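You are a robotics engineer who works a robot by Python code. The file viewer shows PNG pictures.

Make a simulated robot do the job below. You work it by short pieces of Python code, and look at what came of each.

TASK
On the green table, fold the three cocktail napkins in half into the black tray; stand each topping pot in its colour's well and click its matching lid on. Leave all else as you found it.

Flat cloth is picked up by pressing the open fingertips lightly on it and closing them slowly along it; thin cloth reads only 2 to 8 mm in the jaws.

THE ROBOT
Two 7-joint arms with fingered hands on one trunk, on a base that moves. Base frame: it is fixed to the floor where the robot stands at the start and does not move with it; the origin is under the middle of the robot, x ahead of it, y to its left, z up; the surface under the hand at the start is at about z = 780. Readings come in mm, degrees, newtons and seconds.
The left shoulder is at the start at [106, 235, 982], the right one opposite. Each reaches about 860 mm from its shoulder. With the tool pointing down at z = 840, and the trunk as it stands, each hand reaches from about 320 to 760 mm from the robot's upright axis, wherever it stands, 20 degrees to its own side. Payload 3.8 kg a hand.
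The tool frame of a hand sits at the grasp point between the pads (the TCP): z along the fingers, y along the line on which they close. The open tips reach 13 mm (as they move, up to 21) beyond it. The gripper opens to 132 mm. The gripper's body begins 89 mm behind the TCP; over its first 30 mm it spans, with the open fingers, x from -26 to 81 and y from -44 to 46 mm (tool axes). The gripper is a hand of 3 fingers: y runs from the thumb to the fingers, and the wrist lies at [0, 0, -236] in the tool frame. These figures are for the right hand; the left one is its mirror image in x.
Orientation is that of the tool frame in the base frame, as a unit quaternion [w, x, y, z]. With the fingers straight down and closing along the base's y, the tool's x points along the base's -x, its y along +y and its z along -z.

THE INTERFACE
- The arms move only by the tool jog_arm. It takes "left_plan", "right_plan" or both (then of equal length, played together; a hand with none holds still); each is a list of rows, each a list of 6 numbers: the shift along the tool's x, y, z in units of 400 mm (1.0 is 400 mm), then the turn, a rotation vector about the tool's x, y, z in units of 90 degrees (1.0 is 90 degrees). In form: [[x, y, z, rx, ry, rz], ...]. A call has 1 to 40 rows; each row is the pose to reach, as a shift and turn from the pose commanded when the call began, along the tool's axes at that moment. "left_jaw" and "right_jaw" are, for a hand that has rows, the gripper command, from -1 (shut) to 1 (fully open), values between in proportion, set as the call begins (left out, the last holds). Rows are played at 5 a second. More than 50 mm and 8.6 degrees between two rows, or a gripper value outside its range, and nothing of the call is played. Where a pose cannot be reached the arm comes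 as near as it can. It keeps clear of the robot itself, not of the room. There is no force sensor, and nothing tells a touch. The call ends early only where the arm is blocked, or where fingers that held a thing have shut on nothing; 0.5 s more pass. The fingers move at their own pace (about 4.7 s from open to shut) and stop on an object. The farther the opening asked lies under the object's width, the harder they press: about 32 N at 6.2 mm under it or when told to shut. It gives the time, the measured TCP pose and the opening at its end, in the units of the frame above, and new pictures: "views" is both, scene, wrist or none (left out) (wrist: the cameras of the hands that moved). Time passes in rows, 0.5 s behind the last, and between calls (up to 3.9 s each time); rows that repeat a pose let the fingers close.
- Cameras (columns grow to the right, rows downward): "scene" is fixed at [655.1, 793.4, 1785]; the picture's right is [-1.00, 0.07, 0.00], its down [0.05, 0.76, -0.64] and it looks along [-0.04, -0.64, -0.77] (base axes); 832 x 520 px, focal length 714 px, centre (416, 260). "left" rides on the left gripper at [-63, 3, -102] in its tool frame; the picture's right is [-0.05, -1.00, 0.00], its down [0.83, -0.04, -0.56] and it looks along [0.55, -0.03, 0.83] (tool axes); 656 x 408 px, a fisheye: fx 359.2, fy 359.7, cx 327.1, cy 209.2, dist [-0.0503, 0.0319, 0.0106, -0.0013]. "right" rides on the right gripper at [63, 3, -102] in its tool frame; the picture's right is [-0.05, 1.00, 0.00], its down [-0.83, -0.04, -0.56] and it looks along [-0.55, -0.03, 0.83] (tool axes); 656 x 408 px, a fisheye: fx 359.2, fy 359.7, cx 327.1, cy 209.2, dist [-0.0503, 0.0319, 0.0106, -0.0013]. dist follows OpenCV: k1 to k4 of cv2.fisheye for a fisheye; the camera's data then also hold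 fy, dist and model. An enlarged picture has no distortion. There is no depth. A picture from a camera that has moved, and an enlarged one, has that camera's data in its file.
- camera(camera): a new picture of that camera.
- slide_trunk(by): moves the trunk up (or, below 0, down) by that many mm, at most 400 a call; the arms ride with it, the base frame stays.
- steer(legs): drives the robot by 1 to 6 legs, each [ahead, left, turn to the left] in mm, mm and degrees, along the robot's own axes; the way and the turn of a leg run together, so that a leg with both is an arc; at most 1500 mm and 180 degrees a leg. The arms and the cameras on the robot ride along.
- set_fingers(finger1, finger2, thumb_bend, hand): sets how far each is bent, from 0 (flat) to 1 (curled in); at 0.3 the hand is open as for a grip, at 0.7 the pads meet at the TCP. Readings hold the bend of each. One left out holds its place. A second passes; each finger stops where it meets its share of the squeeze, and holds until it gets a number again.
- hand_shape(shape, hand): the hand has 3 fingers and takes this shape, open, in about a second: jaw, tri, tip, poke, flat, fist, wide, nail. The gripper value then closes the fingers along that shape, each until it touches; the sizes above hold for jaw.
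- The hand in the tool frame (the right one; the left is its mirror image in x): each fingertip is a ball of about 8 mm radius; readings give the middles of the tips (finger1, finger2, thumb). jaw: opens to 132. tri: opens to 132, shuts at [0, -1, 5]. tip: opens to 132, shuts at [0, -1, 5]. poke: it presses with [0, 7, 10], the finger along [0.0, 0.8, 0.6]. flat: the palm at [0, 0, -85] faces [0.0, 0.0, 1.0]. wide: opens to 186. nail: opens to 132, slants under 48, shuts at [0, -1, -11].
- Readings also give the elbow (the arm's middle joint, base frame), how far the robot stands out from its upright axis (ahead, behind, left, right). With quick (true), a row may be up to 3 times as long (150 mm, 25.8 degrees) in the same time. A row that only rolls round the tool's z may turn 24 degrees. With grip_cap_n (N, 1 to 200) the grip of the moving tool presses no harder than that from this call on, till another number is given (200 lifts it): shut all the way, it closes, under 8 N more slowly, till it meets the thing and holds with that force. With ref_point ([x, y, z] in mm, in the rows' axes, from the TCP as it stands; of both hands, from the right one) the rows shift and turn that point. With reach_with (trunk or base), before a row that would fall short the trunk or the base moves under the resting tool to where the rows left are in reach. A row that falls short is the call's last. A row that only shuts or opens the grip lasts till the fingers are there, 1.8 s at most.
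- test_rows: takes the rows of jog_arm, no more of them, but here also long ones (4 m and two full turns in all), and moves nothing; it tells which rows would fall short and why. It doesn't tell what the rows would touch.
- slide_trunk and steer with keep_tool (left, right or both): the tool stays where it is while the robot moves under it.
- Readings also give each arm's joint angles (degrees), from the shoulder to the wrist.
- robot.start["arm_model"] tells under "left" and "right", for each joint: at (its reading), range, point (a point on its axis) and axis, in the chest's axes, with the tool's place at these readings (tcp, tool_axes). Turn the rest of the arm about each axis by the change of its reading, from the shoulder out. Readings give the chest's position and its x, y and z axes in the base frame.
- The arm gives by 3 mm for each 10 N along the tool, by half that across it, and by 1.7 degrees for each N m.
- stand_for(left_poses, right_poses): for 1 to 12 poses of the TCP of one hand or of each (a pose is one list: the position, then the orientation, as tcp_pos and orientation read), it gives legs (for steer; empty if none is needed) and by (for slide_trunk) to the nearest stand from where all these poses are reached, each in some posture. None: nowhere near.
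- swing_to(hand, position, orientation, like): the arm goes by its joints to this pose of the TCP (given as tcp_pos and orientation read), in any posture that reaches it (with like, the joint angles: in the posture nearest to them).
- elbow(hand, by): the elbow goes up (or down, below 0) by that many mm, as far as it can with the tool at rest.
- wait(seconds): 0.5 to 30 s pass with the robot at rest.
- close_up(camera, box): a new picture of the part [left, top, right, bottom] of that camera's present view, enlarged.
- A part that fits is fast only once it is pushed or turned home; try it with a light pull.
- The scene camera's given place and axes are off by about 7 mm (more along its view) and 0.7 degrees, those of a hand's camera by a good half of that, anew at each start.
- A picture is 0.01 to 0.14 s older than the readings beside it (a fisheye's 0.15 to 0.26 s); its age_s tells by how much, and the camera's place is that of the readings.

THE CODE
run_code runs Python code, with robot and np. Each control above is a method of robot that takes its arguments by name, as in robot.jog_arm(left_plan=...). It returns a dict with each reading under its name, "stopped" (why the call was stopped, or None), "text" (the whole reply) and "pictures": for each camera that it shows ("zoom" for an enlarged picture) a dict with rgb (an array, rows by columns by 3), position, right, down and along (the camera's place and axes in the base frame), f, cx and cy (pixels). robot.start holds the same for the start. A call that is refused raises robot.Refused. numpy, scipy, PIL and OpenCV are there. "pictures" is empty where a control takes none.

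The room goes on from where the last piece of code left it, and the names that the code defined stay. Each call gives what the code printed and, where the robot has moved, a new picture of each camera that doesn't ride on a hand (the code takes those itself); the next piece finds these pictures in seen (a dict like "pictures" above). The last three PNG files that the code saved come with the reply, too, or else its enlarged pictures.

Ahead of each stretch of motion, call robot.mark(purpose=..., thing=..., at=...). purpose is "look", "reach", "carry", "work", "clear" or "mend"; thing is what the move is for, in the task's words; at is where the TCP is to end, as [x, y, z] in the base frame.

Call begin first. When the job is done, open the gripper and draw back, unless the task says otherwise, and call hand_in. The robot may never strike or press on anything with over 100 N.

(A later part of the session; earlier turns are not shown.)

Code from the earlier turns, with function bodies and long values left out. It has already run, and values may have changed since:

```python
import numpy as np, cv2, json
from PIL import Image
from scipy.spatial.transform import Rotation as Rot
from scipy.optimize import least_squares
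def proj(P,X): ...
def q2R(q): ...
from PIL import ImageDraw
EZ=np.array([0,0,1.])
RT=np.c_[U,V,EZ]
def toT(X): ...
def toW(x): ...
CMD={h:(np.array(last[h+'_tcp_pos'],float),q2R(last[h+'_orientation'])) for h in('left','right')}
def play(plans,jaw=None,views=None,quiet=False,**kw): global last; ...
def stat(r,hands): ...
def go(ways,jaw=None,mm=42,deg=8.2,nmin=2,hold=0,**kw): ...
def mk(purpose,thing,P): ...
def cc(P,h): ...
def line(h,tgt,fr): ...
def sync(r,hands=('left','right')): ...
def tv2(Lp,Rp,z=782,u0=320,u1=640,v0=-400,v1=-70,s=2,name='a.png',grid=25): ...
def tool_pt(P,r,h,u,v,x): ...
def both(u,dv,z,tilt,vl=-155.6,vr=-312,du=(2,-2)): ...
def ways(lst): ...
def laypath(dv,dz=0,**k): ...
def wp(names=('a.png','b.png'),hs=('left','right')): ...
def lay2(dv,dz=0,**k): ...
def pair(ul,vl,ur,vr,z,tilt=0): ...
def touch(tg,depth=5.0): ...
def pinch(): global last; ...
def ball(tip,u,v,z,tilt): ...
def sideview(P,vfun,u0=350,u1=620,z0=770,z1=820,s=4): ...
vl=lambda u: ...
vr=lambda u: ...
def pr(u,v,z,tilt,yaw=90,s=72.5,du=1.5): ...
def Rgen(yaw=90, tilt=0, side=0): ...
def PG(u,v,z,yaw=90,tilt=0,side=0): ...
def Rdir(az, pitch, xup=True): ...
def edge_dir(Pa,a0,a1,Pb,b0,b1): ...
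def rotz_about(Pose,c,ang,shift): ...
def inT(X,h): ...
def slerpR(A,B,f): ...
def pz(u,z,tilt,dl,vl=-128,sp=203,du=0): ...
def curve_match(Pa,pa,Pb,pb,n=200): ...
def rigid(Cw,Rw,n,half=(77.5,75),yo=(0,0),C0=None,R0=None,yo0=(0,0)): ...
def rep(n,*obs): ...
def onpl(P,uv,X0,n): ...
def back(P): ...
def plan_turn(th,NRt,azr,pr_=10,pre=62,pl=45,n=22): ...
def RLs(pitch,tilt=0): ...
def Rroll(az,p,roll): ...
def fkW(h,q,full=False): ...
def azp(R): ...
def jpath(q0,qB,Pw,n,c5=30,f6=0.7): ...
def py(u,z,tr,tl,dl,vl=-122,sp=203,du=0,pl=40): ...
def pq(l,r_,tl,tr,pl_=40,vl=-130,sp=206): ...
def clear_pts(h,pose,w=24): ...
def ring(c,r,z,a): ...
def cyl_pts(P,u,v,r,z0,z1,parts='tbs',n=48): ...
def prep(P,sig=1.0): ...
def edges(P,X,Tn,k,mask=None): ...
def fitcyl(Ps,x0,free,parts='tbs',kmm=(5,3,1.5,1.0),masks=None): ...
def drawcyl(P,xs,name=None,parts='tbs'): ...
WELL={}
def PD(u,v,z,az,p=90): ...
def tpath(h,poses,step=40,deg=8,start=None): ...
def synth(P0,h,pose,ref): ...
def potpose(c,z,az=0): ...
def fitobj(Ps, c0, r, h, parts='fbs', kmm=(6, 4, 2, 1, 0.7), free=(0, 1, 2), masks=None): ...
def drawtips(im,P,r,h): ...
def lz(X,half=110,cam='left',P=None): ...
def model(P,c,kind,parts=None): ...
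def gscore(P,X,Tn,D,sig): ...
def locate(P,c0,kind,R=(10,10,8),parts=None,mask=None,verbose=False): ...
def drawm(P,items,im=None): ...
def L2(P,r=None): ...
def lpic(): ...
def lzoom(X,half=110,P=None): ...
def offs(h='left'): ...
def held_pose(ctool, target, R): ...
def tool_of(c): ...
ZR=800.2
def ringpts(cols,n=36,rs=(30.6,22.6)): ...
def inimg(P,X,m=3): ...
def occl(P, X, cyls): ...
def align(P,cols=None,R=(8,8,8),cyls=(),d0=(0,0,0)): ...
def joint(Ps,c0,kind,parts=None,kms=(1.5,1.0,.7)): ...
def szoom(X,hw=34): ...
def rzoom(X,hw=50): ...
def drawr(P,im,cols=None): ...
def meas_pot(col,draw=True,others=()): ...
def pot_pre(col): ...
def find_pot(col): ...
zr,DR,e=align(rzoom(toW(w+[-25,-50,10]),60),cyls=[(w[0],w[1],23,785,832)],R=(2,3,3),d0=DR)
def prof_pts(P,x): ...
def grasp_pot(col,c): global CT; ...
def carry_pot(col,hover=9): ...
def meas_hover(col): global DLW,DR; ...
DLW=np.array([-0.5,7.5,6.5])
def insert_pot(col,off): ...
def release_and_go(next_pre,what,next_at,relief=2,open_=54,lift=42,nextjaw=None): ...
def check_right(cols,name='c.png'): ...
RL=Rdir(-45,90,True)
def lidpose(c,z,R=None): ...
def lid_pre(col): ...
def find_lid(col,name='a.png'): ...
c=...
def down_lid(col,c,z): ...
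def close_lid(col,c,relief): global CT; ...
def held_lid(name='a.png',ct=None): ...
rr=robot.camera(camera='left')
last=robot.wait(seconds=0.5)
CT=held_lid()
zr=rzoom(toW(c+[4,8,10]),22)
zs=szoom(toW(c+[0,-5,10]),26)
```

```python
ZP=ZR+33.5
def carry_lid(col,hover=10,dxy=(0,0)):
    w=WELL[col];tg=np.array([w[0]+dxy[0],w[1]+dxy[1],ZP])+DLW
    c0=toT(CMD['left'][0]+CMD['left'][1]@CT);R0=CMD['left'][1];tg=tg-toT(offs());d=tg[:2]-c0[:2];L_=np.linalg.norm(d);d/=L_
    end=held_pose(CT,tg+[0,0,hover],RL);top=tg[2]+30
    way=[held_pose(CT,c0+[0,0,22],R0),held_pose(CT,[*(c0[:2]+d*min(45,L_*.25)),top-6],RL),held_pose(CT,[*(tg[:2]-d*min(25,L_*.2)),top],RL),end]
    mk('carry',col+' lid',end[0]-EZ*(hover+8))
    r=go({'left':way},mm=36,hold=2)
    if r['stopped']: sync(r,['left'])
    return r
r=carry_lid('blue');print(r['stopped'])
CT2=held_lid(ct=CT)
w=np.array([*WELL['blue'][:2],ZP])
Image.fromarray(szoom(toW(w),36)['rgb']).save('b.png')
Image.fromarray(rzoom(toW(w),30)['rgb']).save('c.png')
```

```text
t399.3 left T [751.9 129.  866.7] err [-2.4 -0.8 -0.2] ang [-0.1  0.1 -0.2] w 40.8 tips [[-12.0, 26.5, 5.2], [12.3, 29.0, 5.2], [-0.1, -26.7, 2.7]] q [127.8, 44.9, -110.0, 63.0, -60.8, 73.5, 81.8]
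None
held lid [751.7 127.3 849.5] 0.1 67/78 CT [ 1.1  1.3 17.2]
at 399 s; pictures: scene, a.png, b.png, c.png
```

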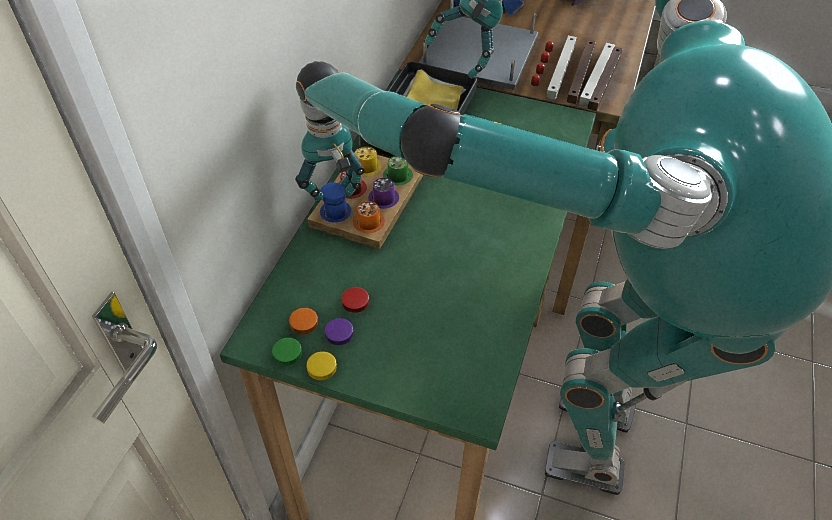

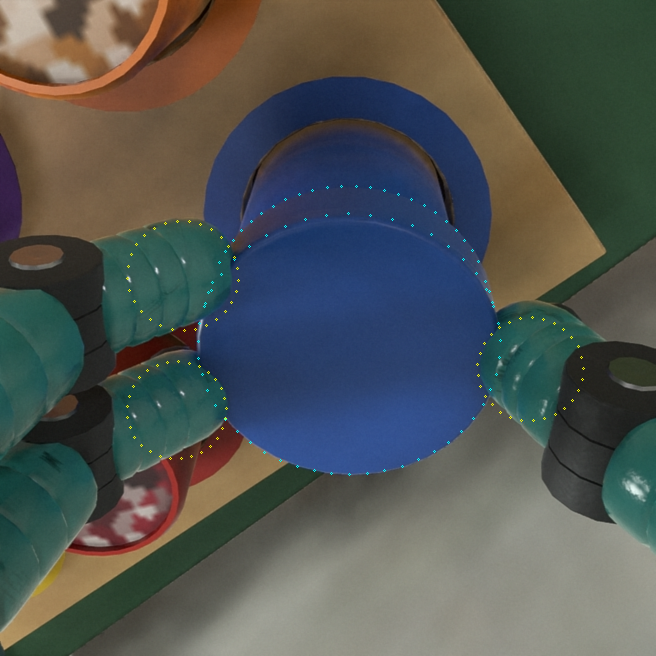

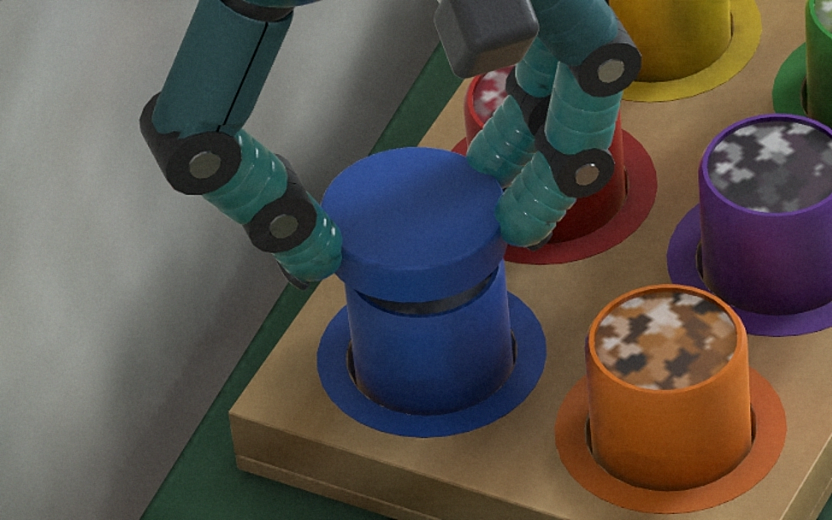

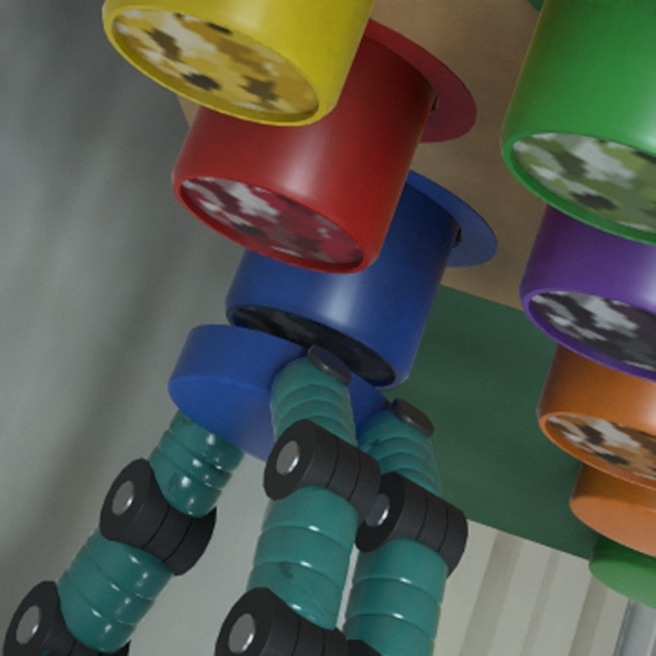

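```python
def tiltX(X,c,t):
    # X world points of an upright model with base centre c (T); t = slope of the axis (du/dz,dv/dz) in degrees
    Rm=Rot.from_rotvec(np.radians([-t[1],t[0],0])).as_matrix();return toW((toT(X)-c)@Rm.T+c)
def fingermask(P,grow=11):
    # sight lines that pass through the left fingers
    Pt=np.array(last['left_tcp_pos']);Rt=q2R(last['left_orientation']);S=[]
    for tp in last['left_fingertips']:
        tp=np.array(tp,float);sg=np.sign(tp[1])
        for s in np.linspace(0,1,9): S.append(Pt+Rt@(tp+[0,0,3]+s*np.array([0,sg*24,-46])))
    S=np.array(S);o=np.array(P['position'])
    def hid(X):
        d=X-o;Lx=np.linalg.norm(d,axis=1);d=d/Lx[:,None];v=S-o;al=d@v.T;ds=np.sqrt(np.maximum((v**2).sum(1)[None]-al**2,0))
        return ((ds<grow-1.5)&(al<Lx[:,None]+6)).any(1)
    return hid
def fit_lid(Ps,c0,free=(0,1,2,3,4),kms=(1.8,1.1,.7),t0=(0,0),held=True,cyls=(),draw=None):
    p=np.r_[c0,t0].astype(float);free=list(free)
    for km in kms:
        obs=[]
        for P in Ps:
            sc=P['f']/np.linalg.norm(toW(p[:3])-P['position']);X,Tn=model(P,p[:3],'lid');X1,T1=tiltX(X,p[:3],p[3:]),tiltX(Tn,p[:3],p[3:])
            e,nn,ok=edges(P,X1,T1,max(2.,km*sc))
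            if held: ok&=~fingermask(P)(X1)
            if len(cyls): ok&=~occl(P,X1,cyls)
            obs.append((P,sc,X,e,nn,ok))
        p0=p.copy()
        def f(y):
            q=p0.copy();q[free]+=y
            return np.concatenate([(((proj(P,tiltX(X,p0[:3],q[3:])+toW(q[:3]-p0[:3]))-e)*nn).sum(1)/sc)[ok] for P,sc,X,e,nn,ok in obs])
        q=least_squares(f,np.zeros(len(free)),loss='cauchy',f_scale=.2);p[free]+=q.x
    if draw is not None:
        for im,(P,sc,X,e,nn,ok) in zip(draw,obs):
            d=ImageDraw.Draw(im)
            for a in proj(P,tiltX(X,p0[:3],p[3:])+toW(p[:3]-p0[:3]))[ok]: d.ellipse([a[0]-1,a[1]-1,a[0]+1,a[1]+1],outline=(0,255,255))
    return p,round(float(np.median(abs(q.fun))),2),[int(o[-1].sum()) for o in obs]
def potsil(P,c,z0=3,z1=24,n=12,r=21.07):
    o=toT(P['position']);a0=np.arctan2(o[1]-c[1],o[0]-c[0]);da=np.arccos(r/np.hypot(o[0]-c[0],o[1]-c[1]));X=[]
    for s in (-1,1):
        for z in np.linspace(z0,z1,n): X.append([c[0]+r*np.cos(a0+s*da),c[1]+r*np.sin(a0+s*da),ZR+z])
    X=np.array(X);return toW(X),toW(X+[0,0,.2])
def fit_pot(Ps,c0,cyls=(),kms=(1.8,1.1,.7),draw=None,held=True):
    c=np.array(c0[:2],float);lat=[]
    for km in kms:
        obs=[]
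        for P in Ps:
            sc=P['f']/np.linalg.norm(toW([*c,ZR+15])-P['position']);X,Tn=potsil(P,c);e,nn,ok=edges(P,X,Tn,max(2.,km*sc))
            if held: ok&=~fingermask(P)(X)
            if len(cyls): ok&=~occl(P,X,cyls)
            obs.append((P,sc,X,e,nn,ok))
        f=lambda y:np.concatenate([(((proj(P,X+toW([*y,0]))-e)*nn).sum(1)/sc)[ok] for P,sc,X,e,nn,ok in obs]+[0.02*(c+y-c0[:2])])
        q=least_squares(f,np.zeros(2),loss='cauchy',f_scale=.25);c+=q.x
    if draw is not None:
        for im,(P,sc,X,e,nn,ok) in zip(draw,obs):
            d=ImageDraw.Draw(im)
            for a in proj(P,X+toW([*q.x,0]))[ok]: d.ellipse([a[0]-1,a[1]-1,a[0]+1,a[1]+1],outline=(255,255,0))
    return c,round(float(np.median(abs(q.fun))),2),[int(o[-1].sum()) for o in obs]
LIDDED=[]
def potcyls(skip=None,d=np.zeros(3),m=1.2):
    out=[(WELL[k][0]+d[0],WELL[k][1]+d[1],21.2+m,790+d[2],834+d[2]) for k in WELL if k!=skip]
    return out+[(WELL[k][0]+d[0],WELL[k][1]+d[1],23.8+m,826+d[2],838+d[2]) for k in LIDDED if k!=skip]
def cams(col,c0=None):
    global DLW,DR
    w=np.array([*WELL[col][:2],ZP]);cT=toT(np.array(last['left_tcp_pos'])+q2R(last['left_orientation'])@CT)
    lc=lambda c:[(c[0],c[1],25,c[2],c[2]+12)]
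    _,d1,e=align(lpic(),cyls=lc(cT)+potcyls(None,DLW),d0=DLW,R=(4,4,4))
    zl,dl,e2=align(lzoom(toW(cT+[0,0,-8]),160),cyls=lc(cT)+potcyls(None,d1),d0=d1,R=(2,2,2));c0=cT-dl
    zs,ds,e1=align(szoom(toW(w+[-15,0,-5]),42),cyls=lc(c0)+potcyls(),R=(3,3,0))
    zr0,dr,e3=align(rzoom(toW([715,50,810]),62),cyls=potcyls(),R=(5,5,4),d0=DR)
    zr=rzoom(toW(w+dr),34);zr=dict(zr);zr['position']=np.array(zr['position'])-toW(dr)
    print('rack: left',np.round(d1,1),np.round(dl,1),e2,'scene',np.round(ds,1),e1,'right',np.round(dr,1),e3);DLW=dl.copy()
    return [zl,zs,zr],c0
def meas_lid(col,Ps=None,c0=None):
    if Ps is None: Ps,c0=cams(col)
    w=np.array([*WELL[col][:2],ZP]);ims=[Image.fromarray(P['rgb']) for P in Ps]
    cl,e,n=locate(Ps[0],c0,'lid',R=(2,2,2));print('left only',np.round(cl-w,1),e,n)
    p,e,n=fit_lid(Ps,cl,cyls=potcyls(col),draw=ims);print('lid',np.round(p-[*w,0,0],1),e,n)
    cp,e,n=fit_pot(Ps,w,cyls=potcyls(col)+[(p[0],p[1],24.5,p[2],p[2]+12)],draw=ims);print('pot',np.round(cp-w[:2],1),e,n)
    for im,n_ in zip(ims,'abc'): im.save(n_+'.png')
    off=np.r_[p[:2]-cp,p[2]-ZP];print('OFF',np.round(off,1),'tilt',np.round(p[3:],1));return off,p[3:]
CT=CT2
Ps,c0=cams('blue');off,tl=meas_lid('blue',Ps,c0)
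for i in range(3): print(i,fit_lid([Ps[i]],np.array([*WELL['blue'][:2],ZP])+off,free=(0,1,3,4))[0]-[*WELL['blue'][:2],ZP,0,0])
```

```text
rack: left [-1.3  7.   6.3] [-1.1  7.   6.5] 0.11 scene [-0.2  0.1  0. ] 0.07 right [2.7 7.6 4.9] 0.17
left only [0.4 0.2 9.3] 0.11 65/78
lid [ 0.7  0.4  9.   0.3 -1.6] 0.09 [52, 49, 19]
pot [ 0.3 -1.1] 0.09 [0, 23, 15]
OFF [0.4 1.5 9. ] tilt [ 0.3 -1.6]
0 [ 0.7  0.4  9.  -0.9 -1.9]
1 [ 1.   0.5  9.  -0.  -2. ]
2 [ 0.7 -1.5  9.   1.   1.4]
at 399 s; pictures: a.png, b.png, c.png
```

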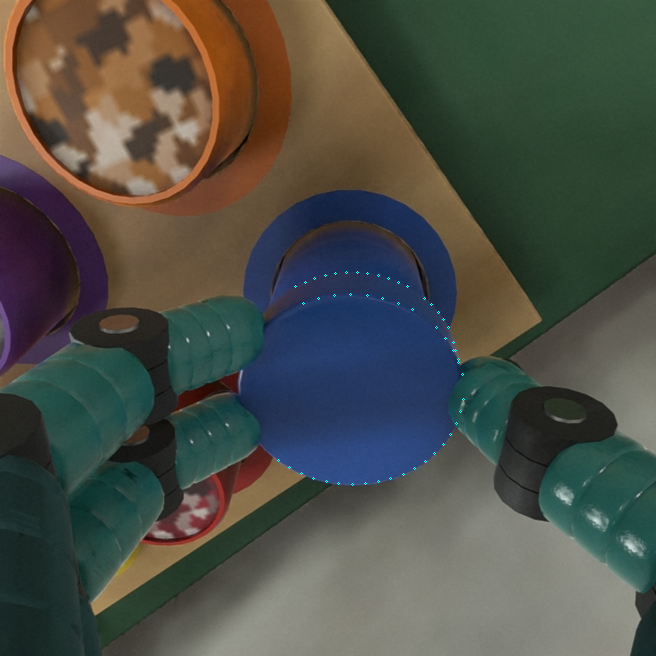

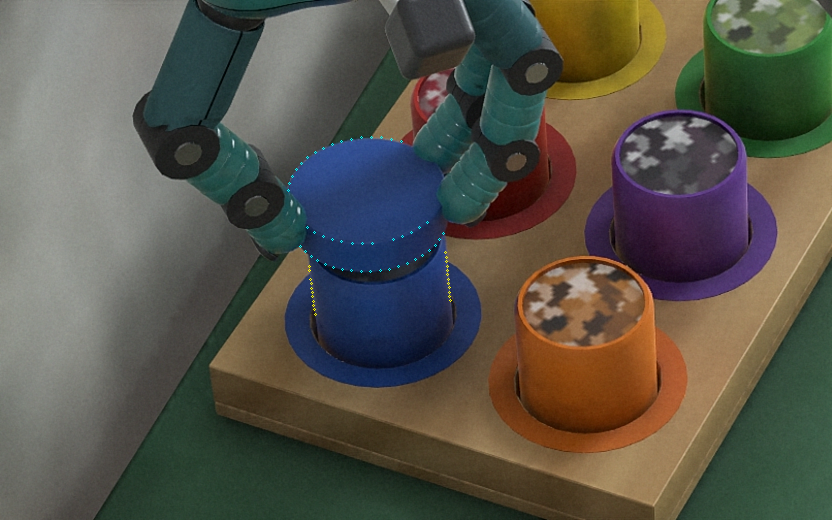

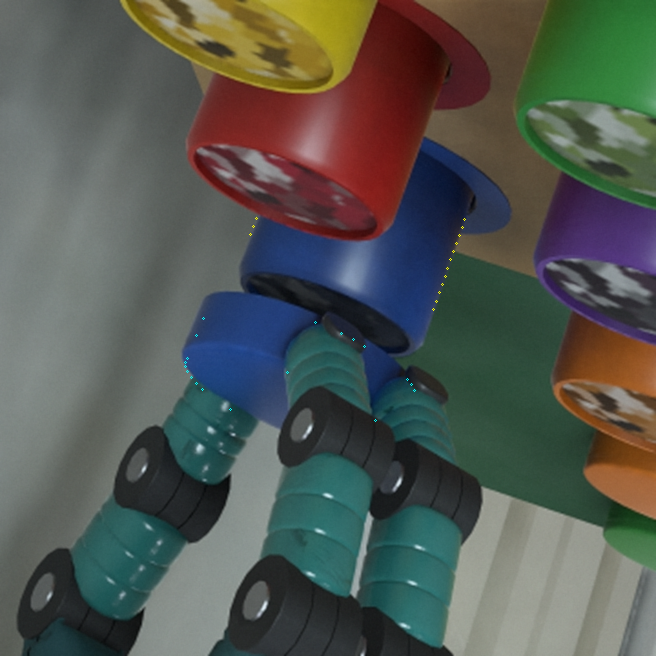

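```python
def fingermask(P,grow=11):
    Pt=np.array(last['left_tcp_pos'])-toW(DLW);Rt=q2R(last['left_orientation']);S=[]
    for tp in last['left_fingertips']:
        tp=np.array(tp,float);sg=np.sign(tp[1])
        for s in np.linspace(0,1,12): S.append(Pt+Rt@(tp+[0,0,3]+s*np.array([0,sg*24,-46])))
    S=np.array(S);o=np.array(P['position'])
    def hid(X):
        d=X-o;Lx=np.linalg.norm(d,axis=1);d=d/Lx[:,None];v=S-o;al=d@v.T;ds=np.sqrt(np.maximum((v**2).sum(1)[None]-al**2,0))
        return ((ds<grow-1.5)&(al<Lx[:,None]+4)).any(1)
    return hid
w=np.array([*WELL['blue'][:2],ZP])
zr=rzoom(toW(w+[3,8,10]),20);zr=dict(zr);zr['position']=np.array(Ps[2]['position'])
Ps[2]=zr
off,tl=meas_lid('blue',Ps,c0)
im=Image.open('c.png');d=ImageDraw.Draw(im)
cl=w+off+[0.3,-1.1,0]
for a in proj(zr,model(zr,cl,'lid')[0]): d.point(list(a),fill=(255,0,0));d.ellipse([a[0]-1,a[1]-1,a[0]+1,a[1]+1],fill=(255,0,0))
for a in proj(zr,ring(w+[0.3,-1.1,0],19.9,ZP,np.linspace(0,6.28,50))): d.ellipse([a[0]-1,a[1]-1,a[0]+1,a[1]+1],fill=(255,255,255))
im.save('c.png')
```

```text
left only [0.4 0.2 9.3] 0.11 65/78
lid [ 0.6  0.4  9.1  0.2 -1.7] 0.09 [57, 50, 7]
pot [ 0.3 -1.2] 0.12 [7, 23, 15]
OFF [0.3 1.6 9.1] tilt [ 0.2 -1.7]
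at 399 s; pictures: a.png, b.png, c.png
```

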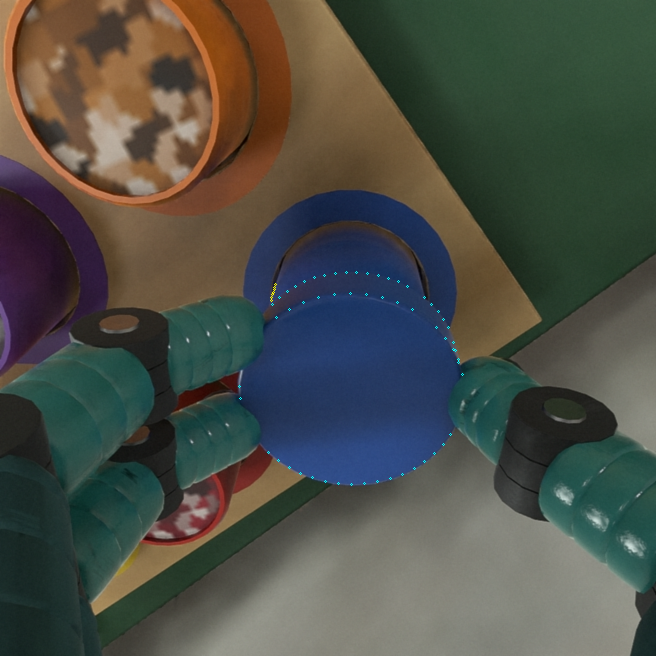

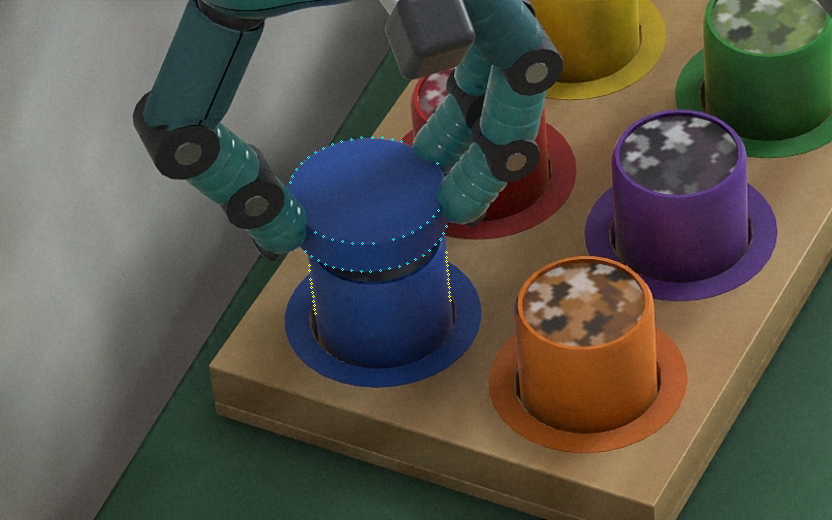

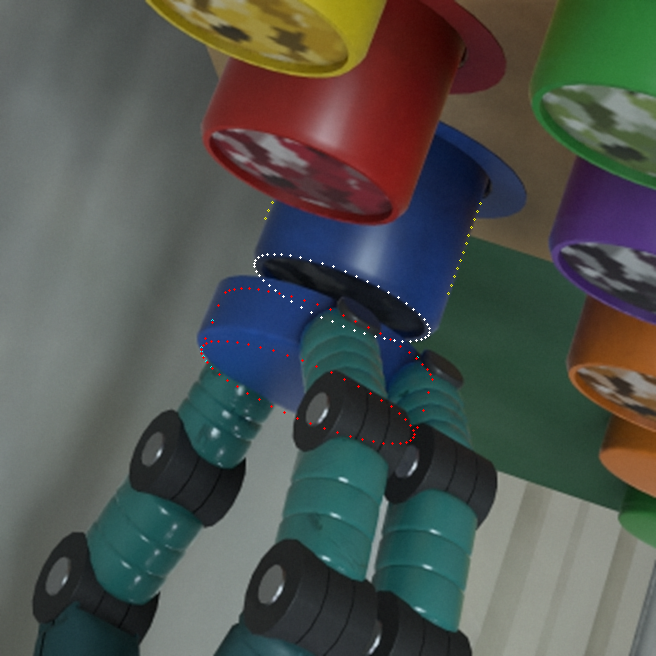

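```python
def lid_target(off,tl):
    P0,R0=CMD['left'];Rm=RT@Rot.from_rotvec(np.radians([tl[1],-tl[0],0])).as_matrix()@RT.T
    R1=Rm@R0;cW=P0+R0@CT+toW([-off[0],-off[1],0]);return cW-R1@CT,R1
def set_lid(col,off,tl,depth=9.5):
    global E0,PB
    P1,R1=lid_target(off,tl);E0=offs()[2];D=off[2]+depth;PB=(P1-EZ*off[2],R1)   # PB: lid's lower edge at rim height
    mk('carry',col+' lid',P1-EZ*D)
    r=play({'left':[(P1-EZ*z,R1) for z in (2.5,off[2]-1.5,off[2]+2.5,D-3,D)]})
    if r['stopped']: sync(r,['left'])
    pr_=offs()[2]-E0;print('press mm',round(pr_,1),'depth',round(depth-pr_,1));return pr_
print(np.round(RT,2), np.round(toW([1,0,0]),2))
p=set_lid('blue',np.array([0.8,0.9,8.7]),np.array([-0.3,-1.6]))
def look_lid(col):
    w=np.array([*WELL[col][:2],ZP]);Ps,c0=cams(col);ims=[Image.fromarray(P['rgb']) for P in Ps]
    cl,e,n=locate(Ps[0],c0,'lid',R=(3,3,4));print('left only',np.round(cl-w,1),e,n,'slip',np.round(cl-c0,1))
    p,e,n=fit_lid(Ps,cl,cyls=potcyls(col),draw=ims);print('lid',np.round(p-[*w,0,0],1),e,n)
    for im,n_ in zip(ims,'abc'): im.save(n_+'.png')
    return p-[*w,0,0]
look_lid('blue')
```

```text
[[ 0.9  0.4  0. ]
 [-0.4  0.9  0. ]
 [ 0.   0.   1. ]] [ 0.9 -0.4  0. ]
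t400.5 left T [752.2 129.6 851.6] err [-1.4  0.1  3. ] ang [-0.1 -0.1 -0.2] w 40.9 tips [[-12.0, 26.5, 5.2], [12.3, 29.0, 5.2], [-0.1, -26.7, 2.7]] q [125.9, 45.2, -109.5, 62.9, -60.5, 71.6, 81.0]
press mm 3.2 depth 6.3
rack: left [-1.3  7.4  5.7] [-1.2  7.6  6.2] 0.12 scene [-0.2  0.1  0. ] 0.07 right [2.7 7.5 4.6] 0.17
left only [ 0.9 -0.2 -5.4] 0.1 63/78 slip [0.  0.1 0. ]
lid [ 1.6 -0.6 -6.8 -0.6 -0.1] 0.11 [52, 45, 30]
at 401 s; pictures: scene, a.png, b.png, c.png
```

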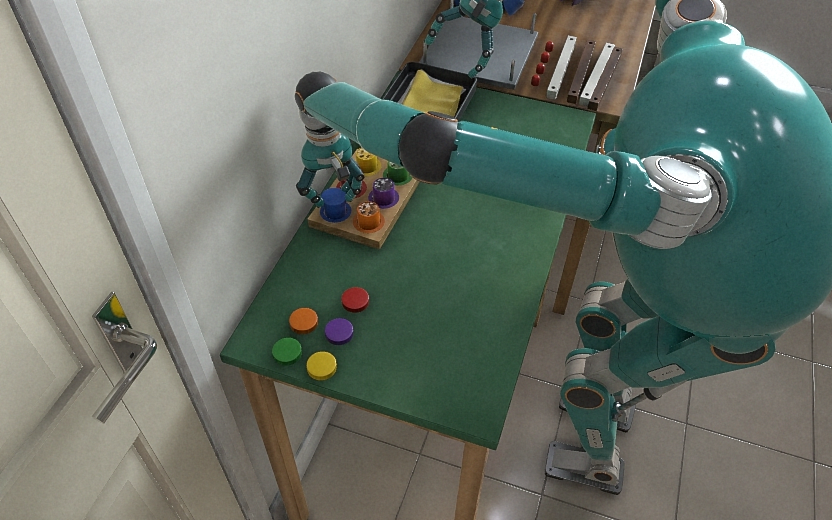

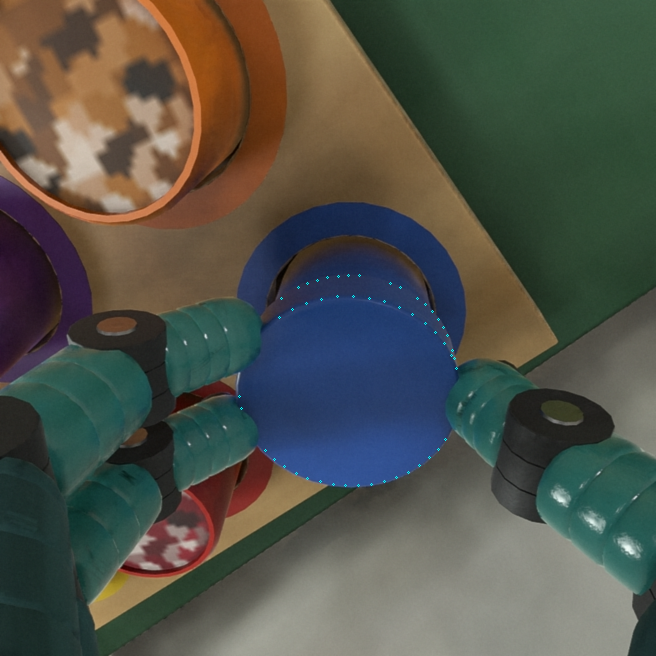

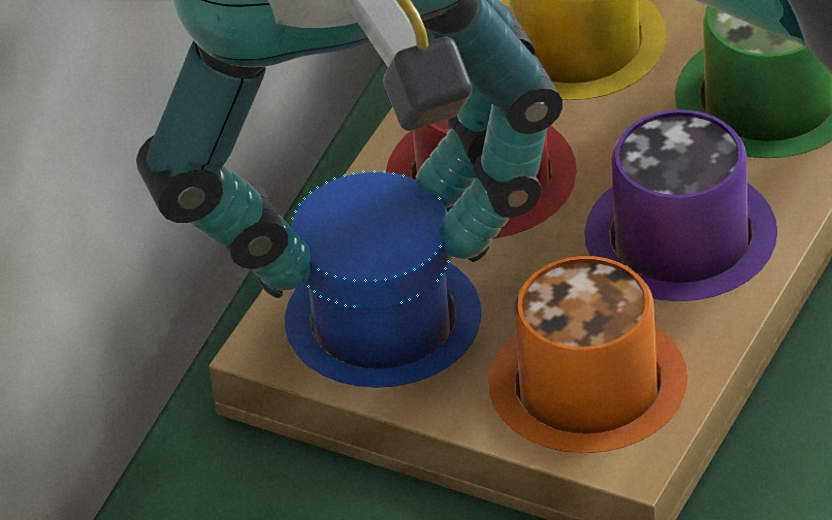

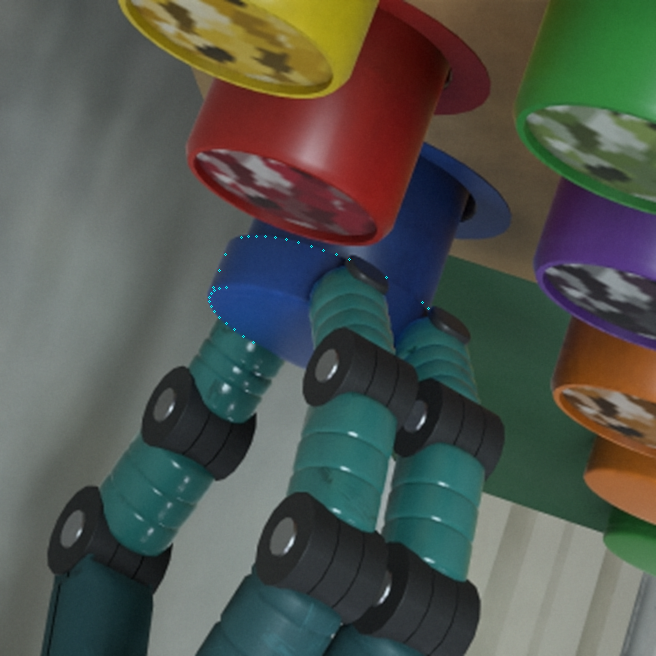

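```python
def press_lid(col,more,dxy=(0,0)):
    P0,R0=CMD['left'];P1=P0+toW([dxy[0],dxy[1],-more])
    mk('work',col+' lid',P1)
    r=play({'left':[(P0+(P1-P0)*.55,R0),(P1,R0),(P1,R0)]})
    if r['stopped']: sync(r,['left'])
    pr_=offs()[2]-E0;print('press mm',round(pr_,1),'depth',round(PB[0][2]+E0-last['left_tcp_pos'][2],1));return pr_
p=press_lid('blue',7,(-0.7,0.2));look_lid('blue')
```

```text
t401.2 left T [751.8 129.2 849.5] err [-1.1 -0.4  7.9] ang [-0.1 -0.2 -0.1] w 41.0 tips [[-12.0, 26.5, 5.2], [12.3, 29.0, 5.2], [-0.1, -26.7, 2.7]] q [125.6, 45.2, -109.4, 63.1, -60.8, 71.2, 81.2]
press mm 8.1 depth 8.4
rack: left [-1.8  7.4  6. ] [-1.6  7.5  6.4] 0.09 scene [-0.2  0.1  0. ] 0.08 right [2.7 7.6 4.3] 0.14
left only [ 0.8 -0.3 -6.3] 0.1 63/78 slip [-0.1  0.3  1.4]
lid [ 1.7 -0.7 -8.2 -1.3 -0.5] 0.16 [51, 46, 34]
at 401 s; pictures: scene, a.png, b.png, c.png
```

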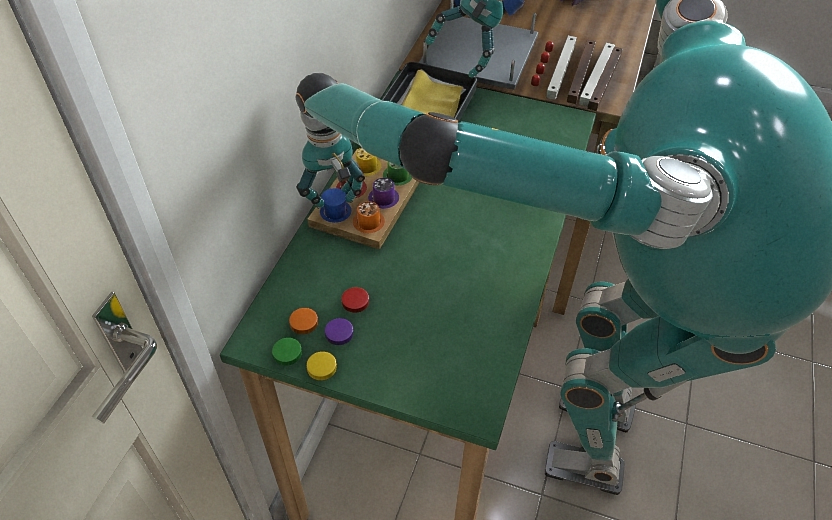

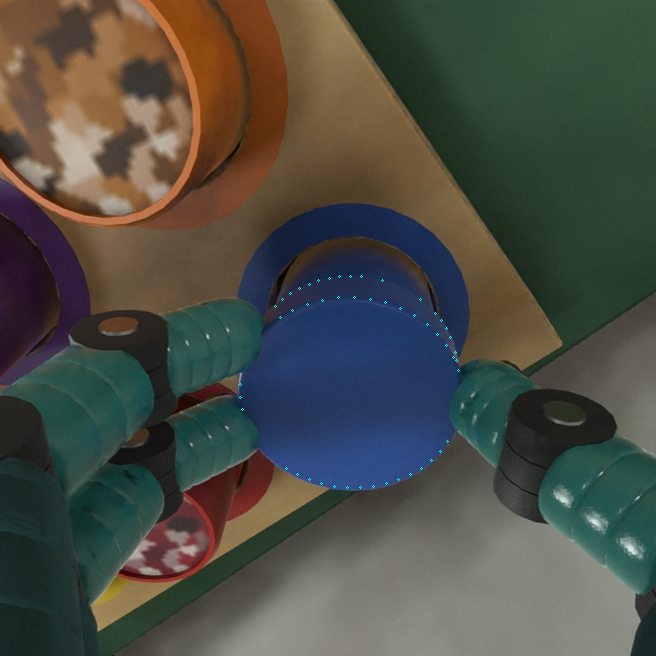

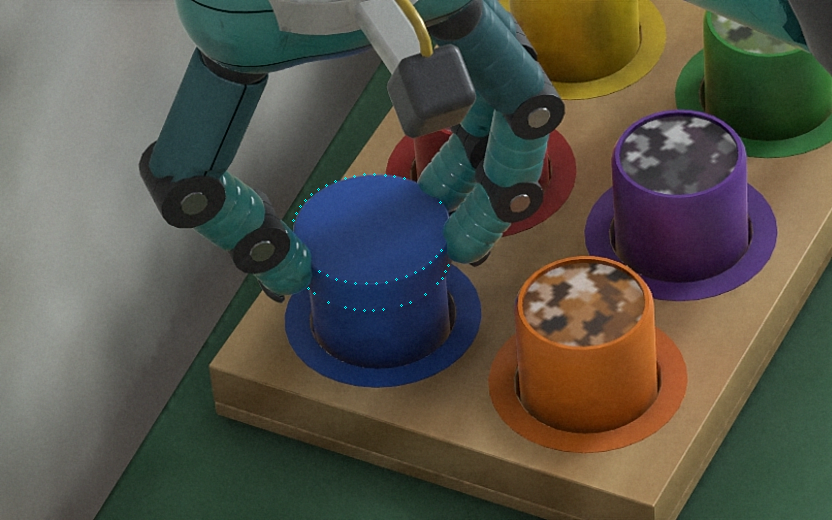

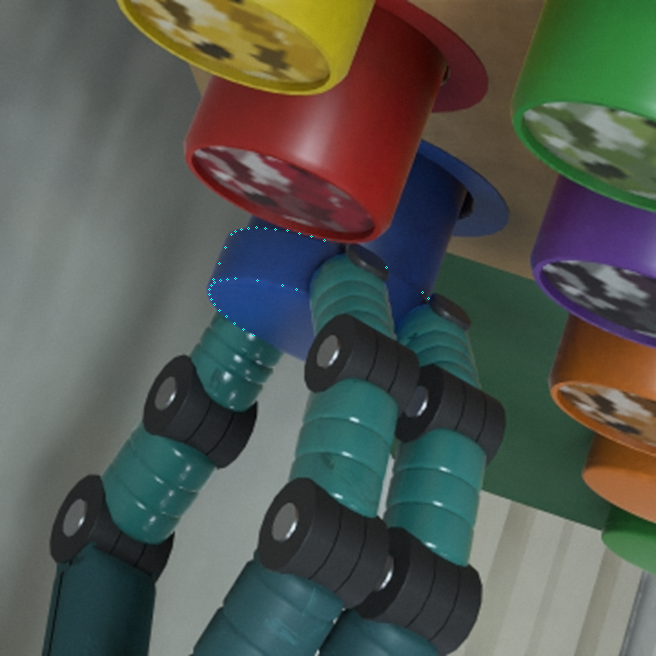

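```python
def pull_lid(col,up=4.):
    P0,R0=CMD['left'];P1=P0.copy();P1[2]=PB[0][2]+up
    mk('work',col+' lid',P1)
    r=play({'left':[(P0+(P1-P0)*s,R0) for s in (.4,.75,1,1)]})
    if r['stopped']: sync(r,['left'])
    return r
r=pull_lid('blue');look_lid('blue')
```

```text
t402.2 left T [751.2 129.6 862.3] err [-1.7 -0.   0.2] ang [ 0.   0.  -0.2] w 40.9 tips [[-12.0, 26.5, 5.2], [12.3, 29.0, 5.2], [-0.1, -26.7, 2.7]] q [126.8, 45.7, -109.1, 63.3, -60.4, 72.8, 81.2]
rack: left [-1.6  7.2  9.8] [-1.3  7.4 10.4] 0.1 scene [-0.2  0.1  0. ] 0.07 right [3.  7.4 4.5] 0.17
left only [-0.1 -0.3  1. ] 0.07 64/78 slip [-0.1 -0.2 -0.1]
lid [-0.2 -0.1  1.3 -0.6 -1.2] 0.08 [54, 10, 9]
at 402 s; pictures: scene, a.png, b.png, c.png
```

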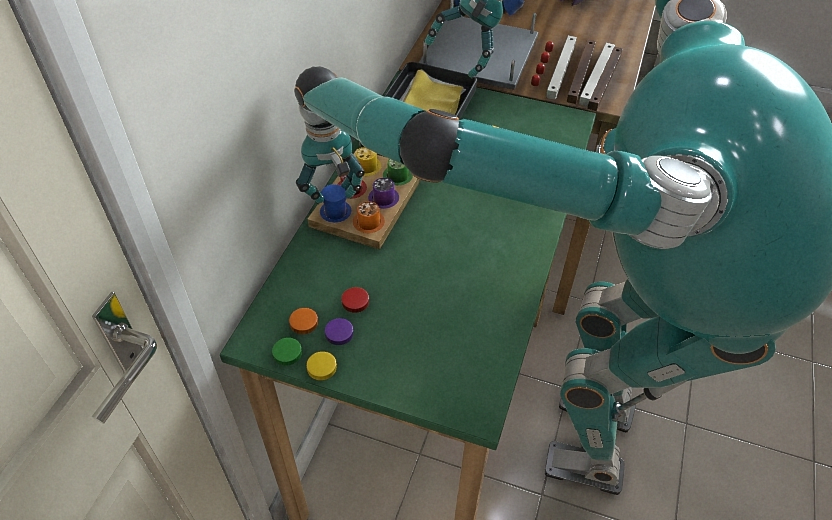

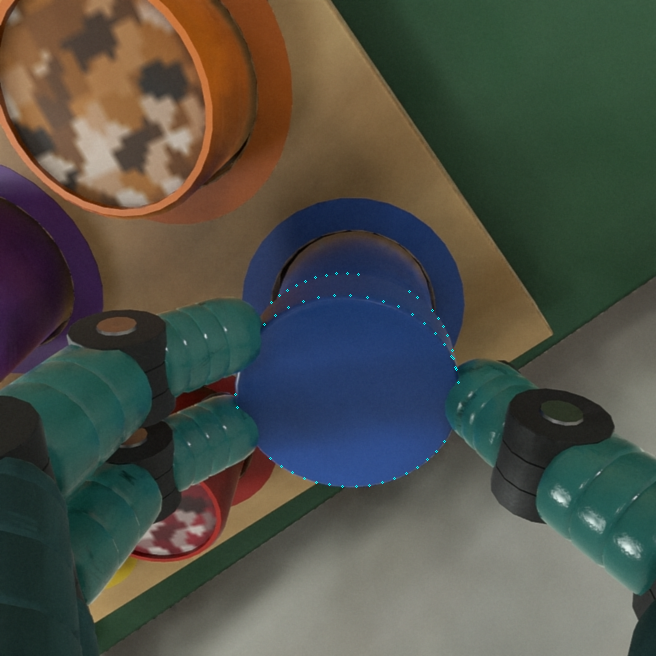

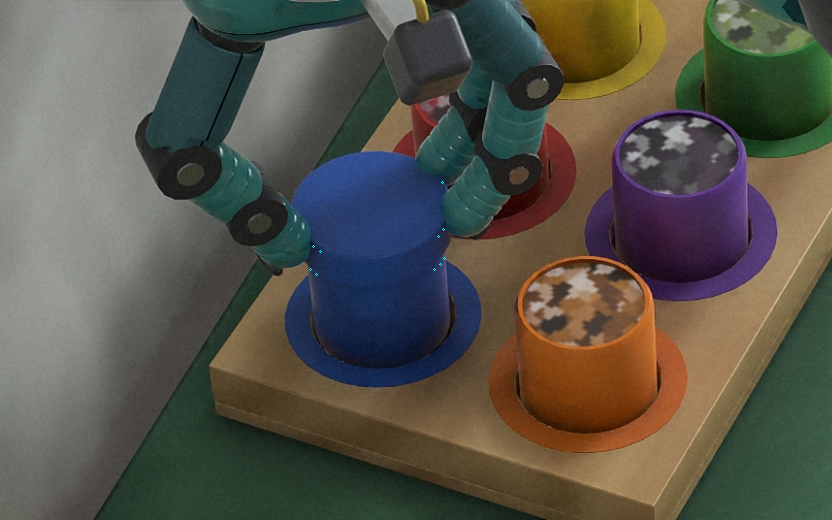

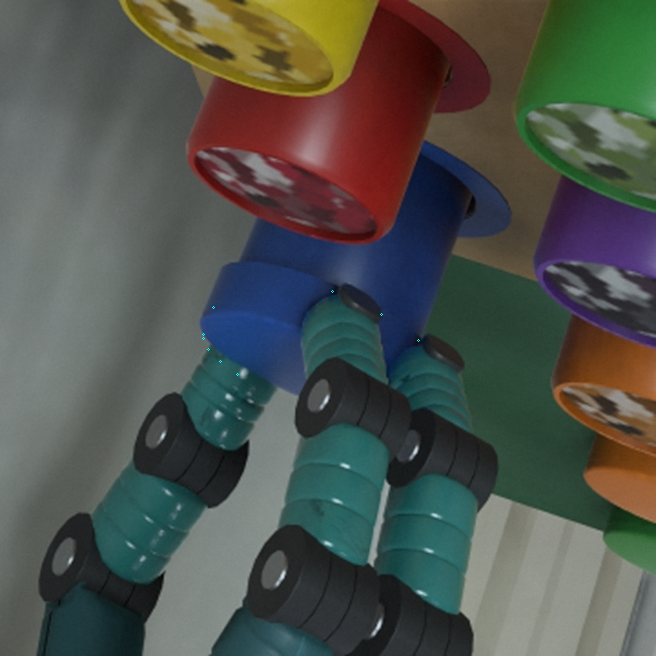

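```python
last=robot.wait(seconds=0.5);stat(last,['left']);DLW=np.array([-1.3,7.4,6.3]);look_lid('blue')
```

```text
t402.7 left T [751.3 129.8 862.3] err [-1.5  0.1  0.2] ang [ 0.   0.  -0.2] w 40.9 tips [[-12.0, 26.5, 5.2], [12.3, 29.0, 5.2], [-0.1, -26.7, 2.7]] q [126.8, 45.7, -109.1, 63.3, -60.4, 72.8, 81.2]
rack: left [-1.4  7.4  6.8] [-1.2  7.5  7.3] 0.11 scene [-0.2  0.1  0. ] 0.07 right [2.9 7.5 4.3] 0.16
left only [-0.2 -0.2  4.1] 0.09 64/78 slip [-0.2 -0.2 -0. ]
lid [ 0.9 -0.6  3.   0.2 -0.7] 0.12 [40, 42, 34]
at 403 s; pictures: scene, a.png, b.png, c.png
```

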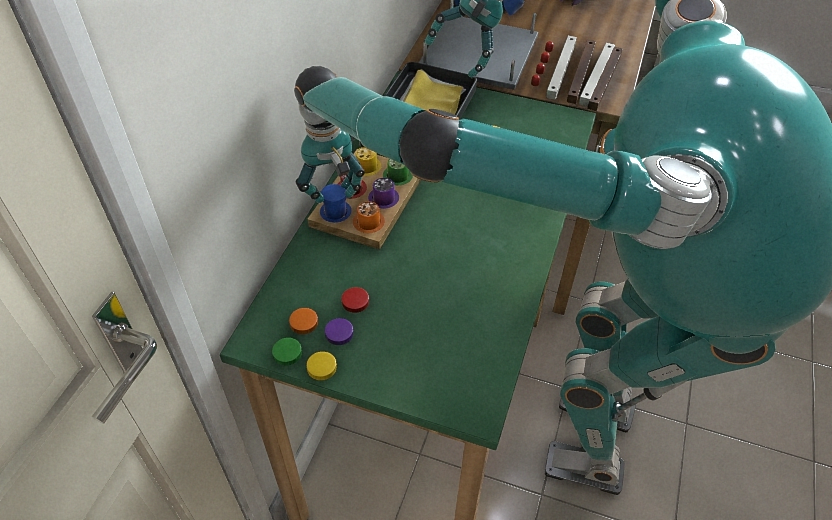

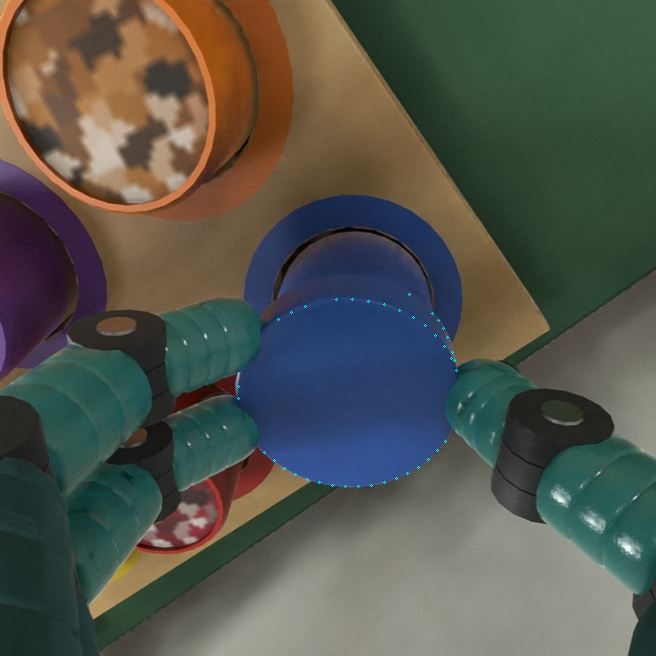

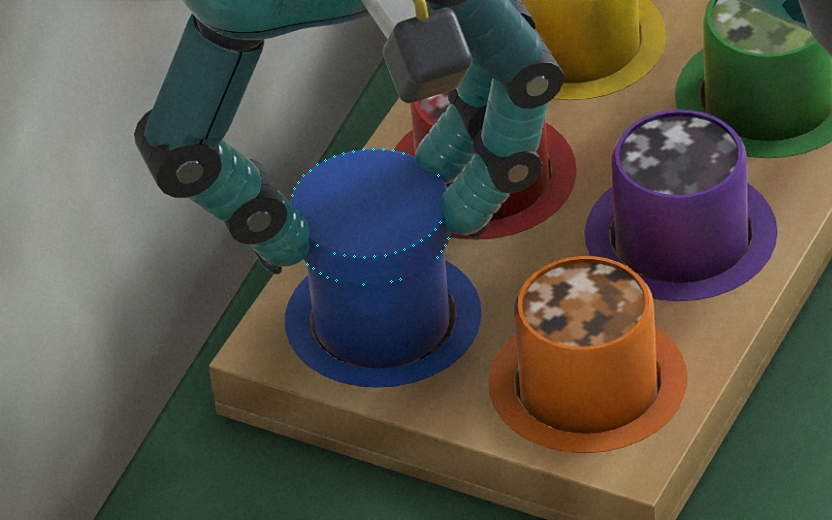

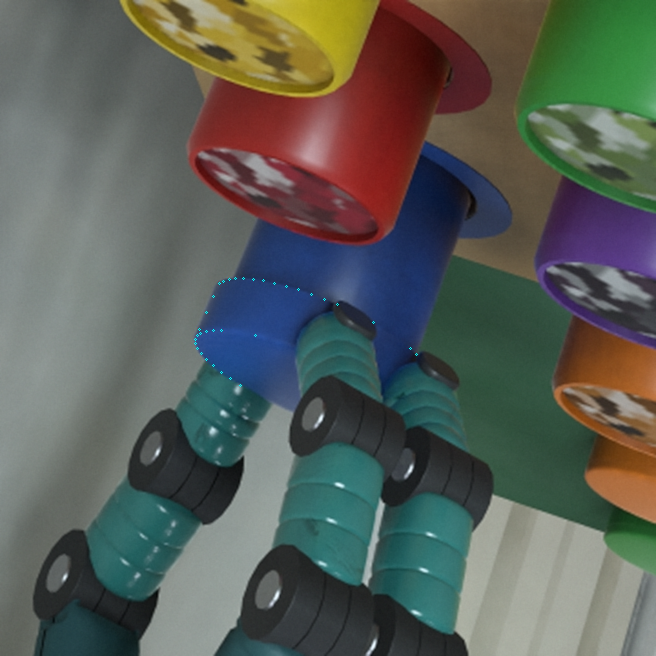

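```python
def reseat(col,depth=9.5):
    P0,R0=CMD['left'];P1=P0.copy();P1[2]=PB[0][2]-depth
    mk('carry',col+' topping pot',P1)
    r=play({'left':[(P0+(P1-P0)*s,R0) for s in (.4,.8,1)]})
    if r['stopped']: sync(r,['left'])
    pr_=offs()[2]-E0;print('press mm',round(pr_,1),'depth',round(PB[0][2]+E0-last['left_tcp_pos'][2],1));return pr_
def next_lid(col,nxt,relief):
    P0,R0=CMD['left'];pre,at=lid_pre(nxt)
    mk('clear',col+' lid',P0+EZ*30)
    r=play({'left':[(P0+EZ*relief,R0)]*2},jaw={'left':62},quiet=True);print('open',r['left_grip_width'])
    if r['left_grip_width']<50: last_=play({'left':[CMD['left']]},quiet=True);print('open',last_['left_grip_width'])
    P1=CMD['left'][0];d=pre[0]-P1;d[2]=0;L_=np.linalg.norm(d);d/=L_;top=P1[2]+36
    a=P1+d*25;a[2]=top;b=pre[0]-d*min(45,.28*L_);b[2]=top-6
    mk('reach',nxt+' lid',at)
    r=go({'left':[(P1+EZ*22,R0),(a,slerpR(R0,pre[1],.2)),(b,pre[1]),pre]},mm=38,hold=2)
    if r['stopped']: sync(r,['left'])
    return r
ZT=786.2
p=reseat('blue')
if p<4.5:
    LIDDED.append('blue');r=next_lid('blue','red',max(0,p));print(r['stopped'])
    c=find_lid('red')
    w=np.array([*WELL['blue'][:2],ZP])
    Image.fromarray(szoom(toW(w+[-25,-50,0]),52)['rgb']).save('b.png')
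    Image.fromarray(rzoom(toW(w),30)['rgb']).save('c.png')
```

```text
t403.7 left T [751.1 129.3 850.8] err [-1.7 -0.4  2.2] ang [ 0.   0.  -0.2] w 40.9 tips [[-12.0, 26.5, 5.2], [12.3, 29.0, 5.2], [-0.1, -26.7, 2.7]] q [125.7, 45.3, -109.2, 63.3, -60.9, 71.6, 81.3]
press mm 2.4 depth 7.1
open 56.4
t407.1 left T [637.8 303.3 824.3] err [-2.  -0.4  0.1] ang [-0.2  0.2 -0.2] w 61.9 tips [[-11.7, 38.7, 4.9], [11.7, 38.7, 5.0], [-0.3, -39.9, 3.6]] q [129.1, 78.4, -119.5, 98.5, -72.2, 62.4, 81.9]
None
red lid [639.  302.  781.7] 0.05 78/78 off [-0.4  4.8  1.7]
at 407 s; pictures: scene, a.png, b.png, c.png
```

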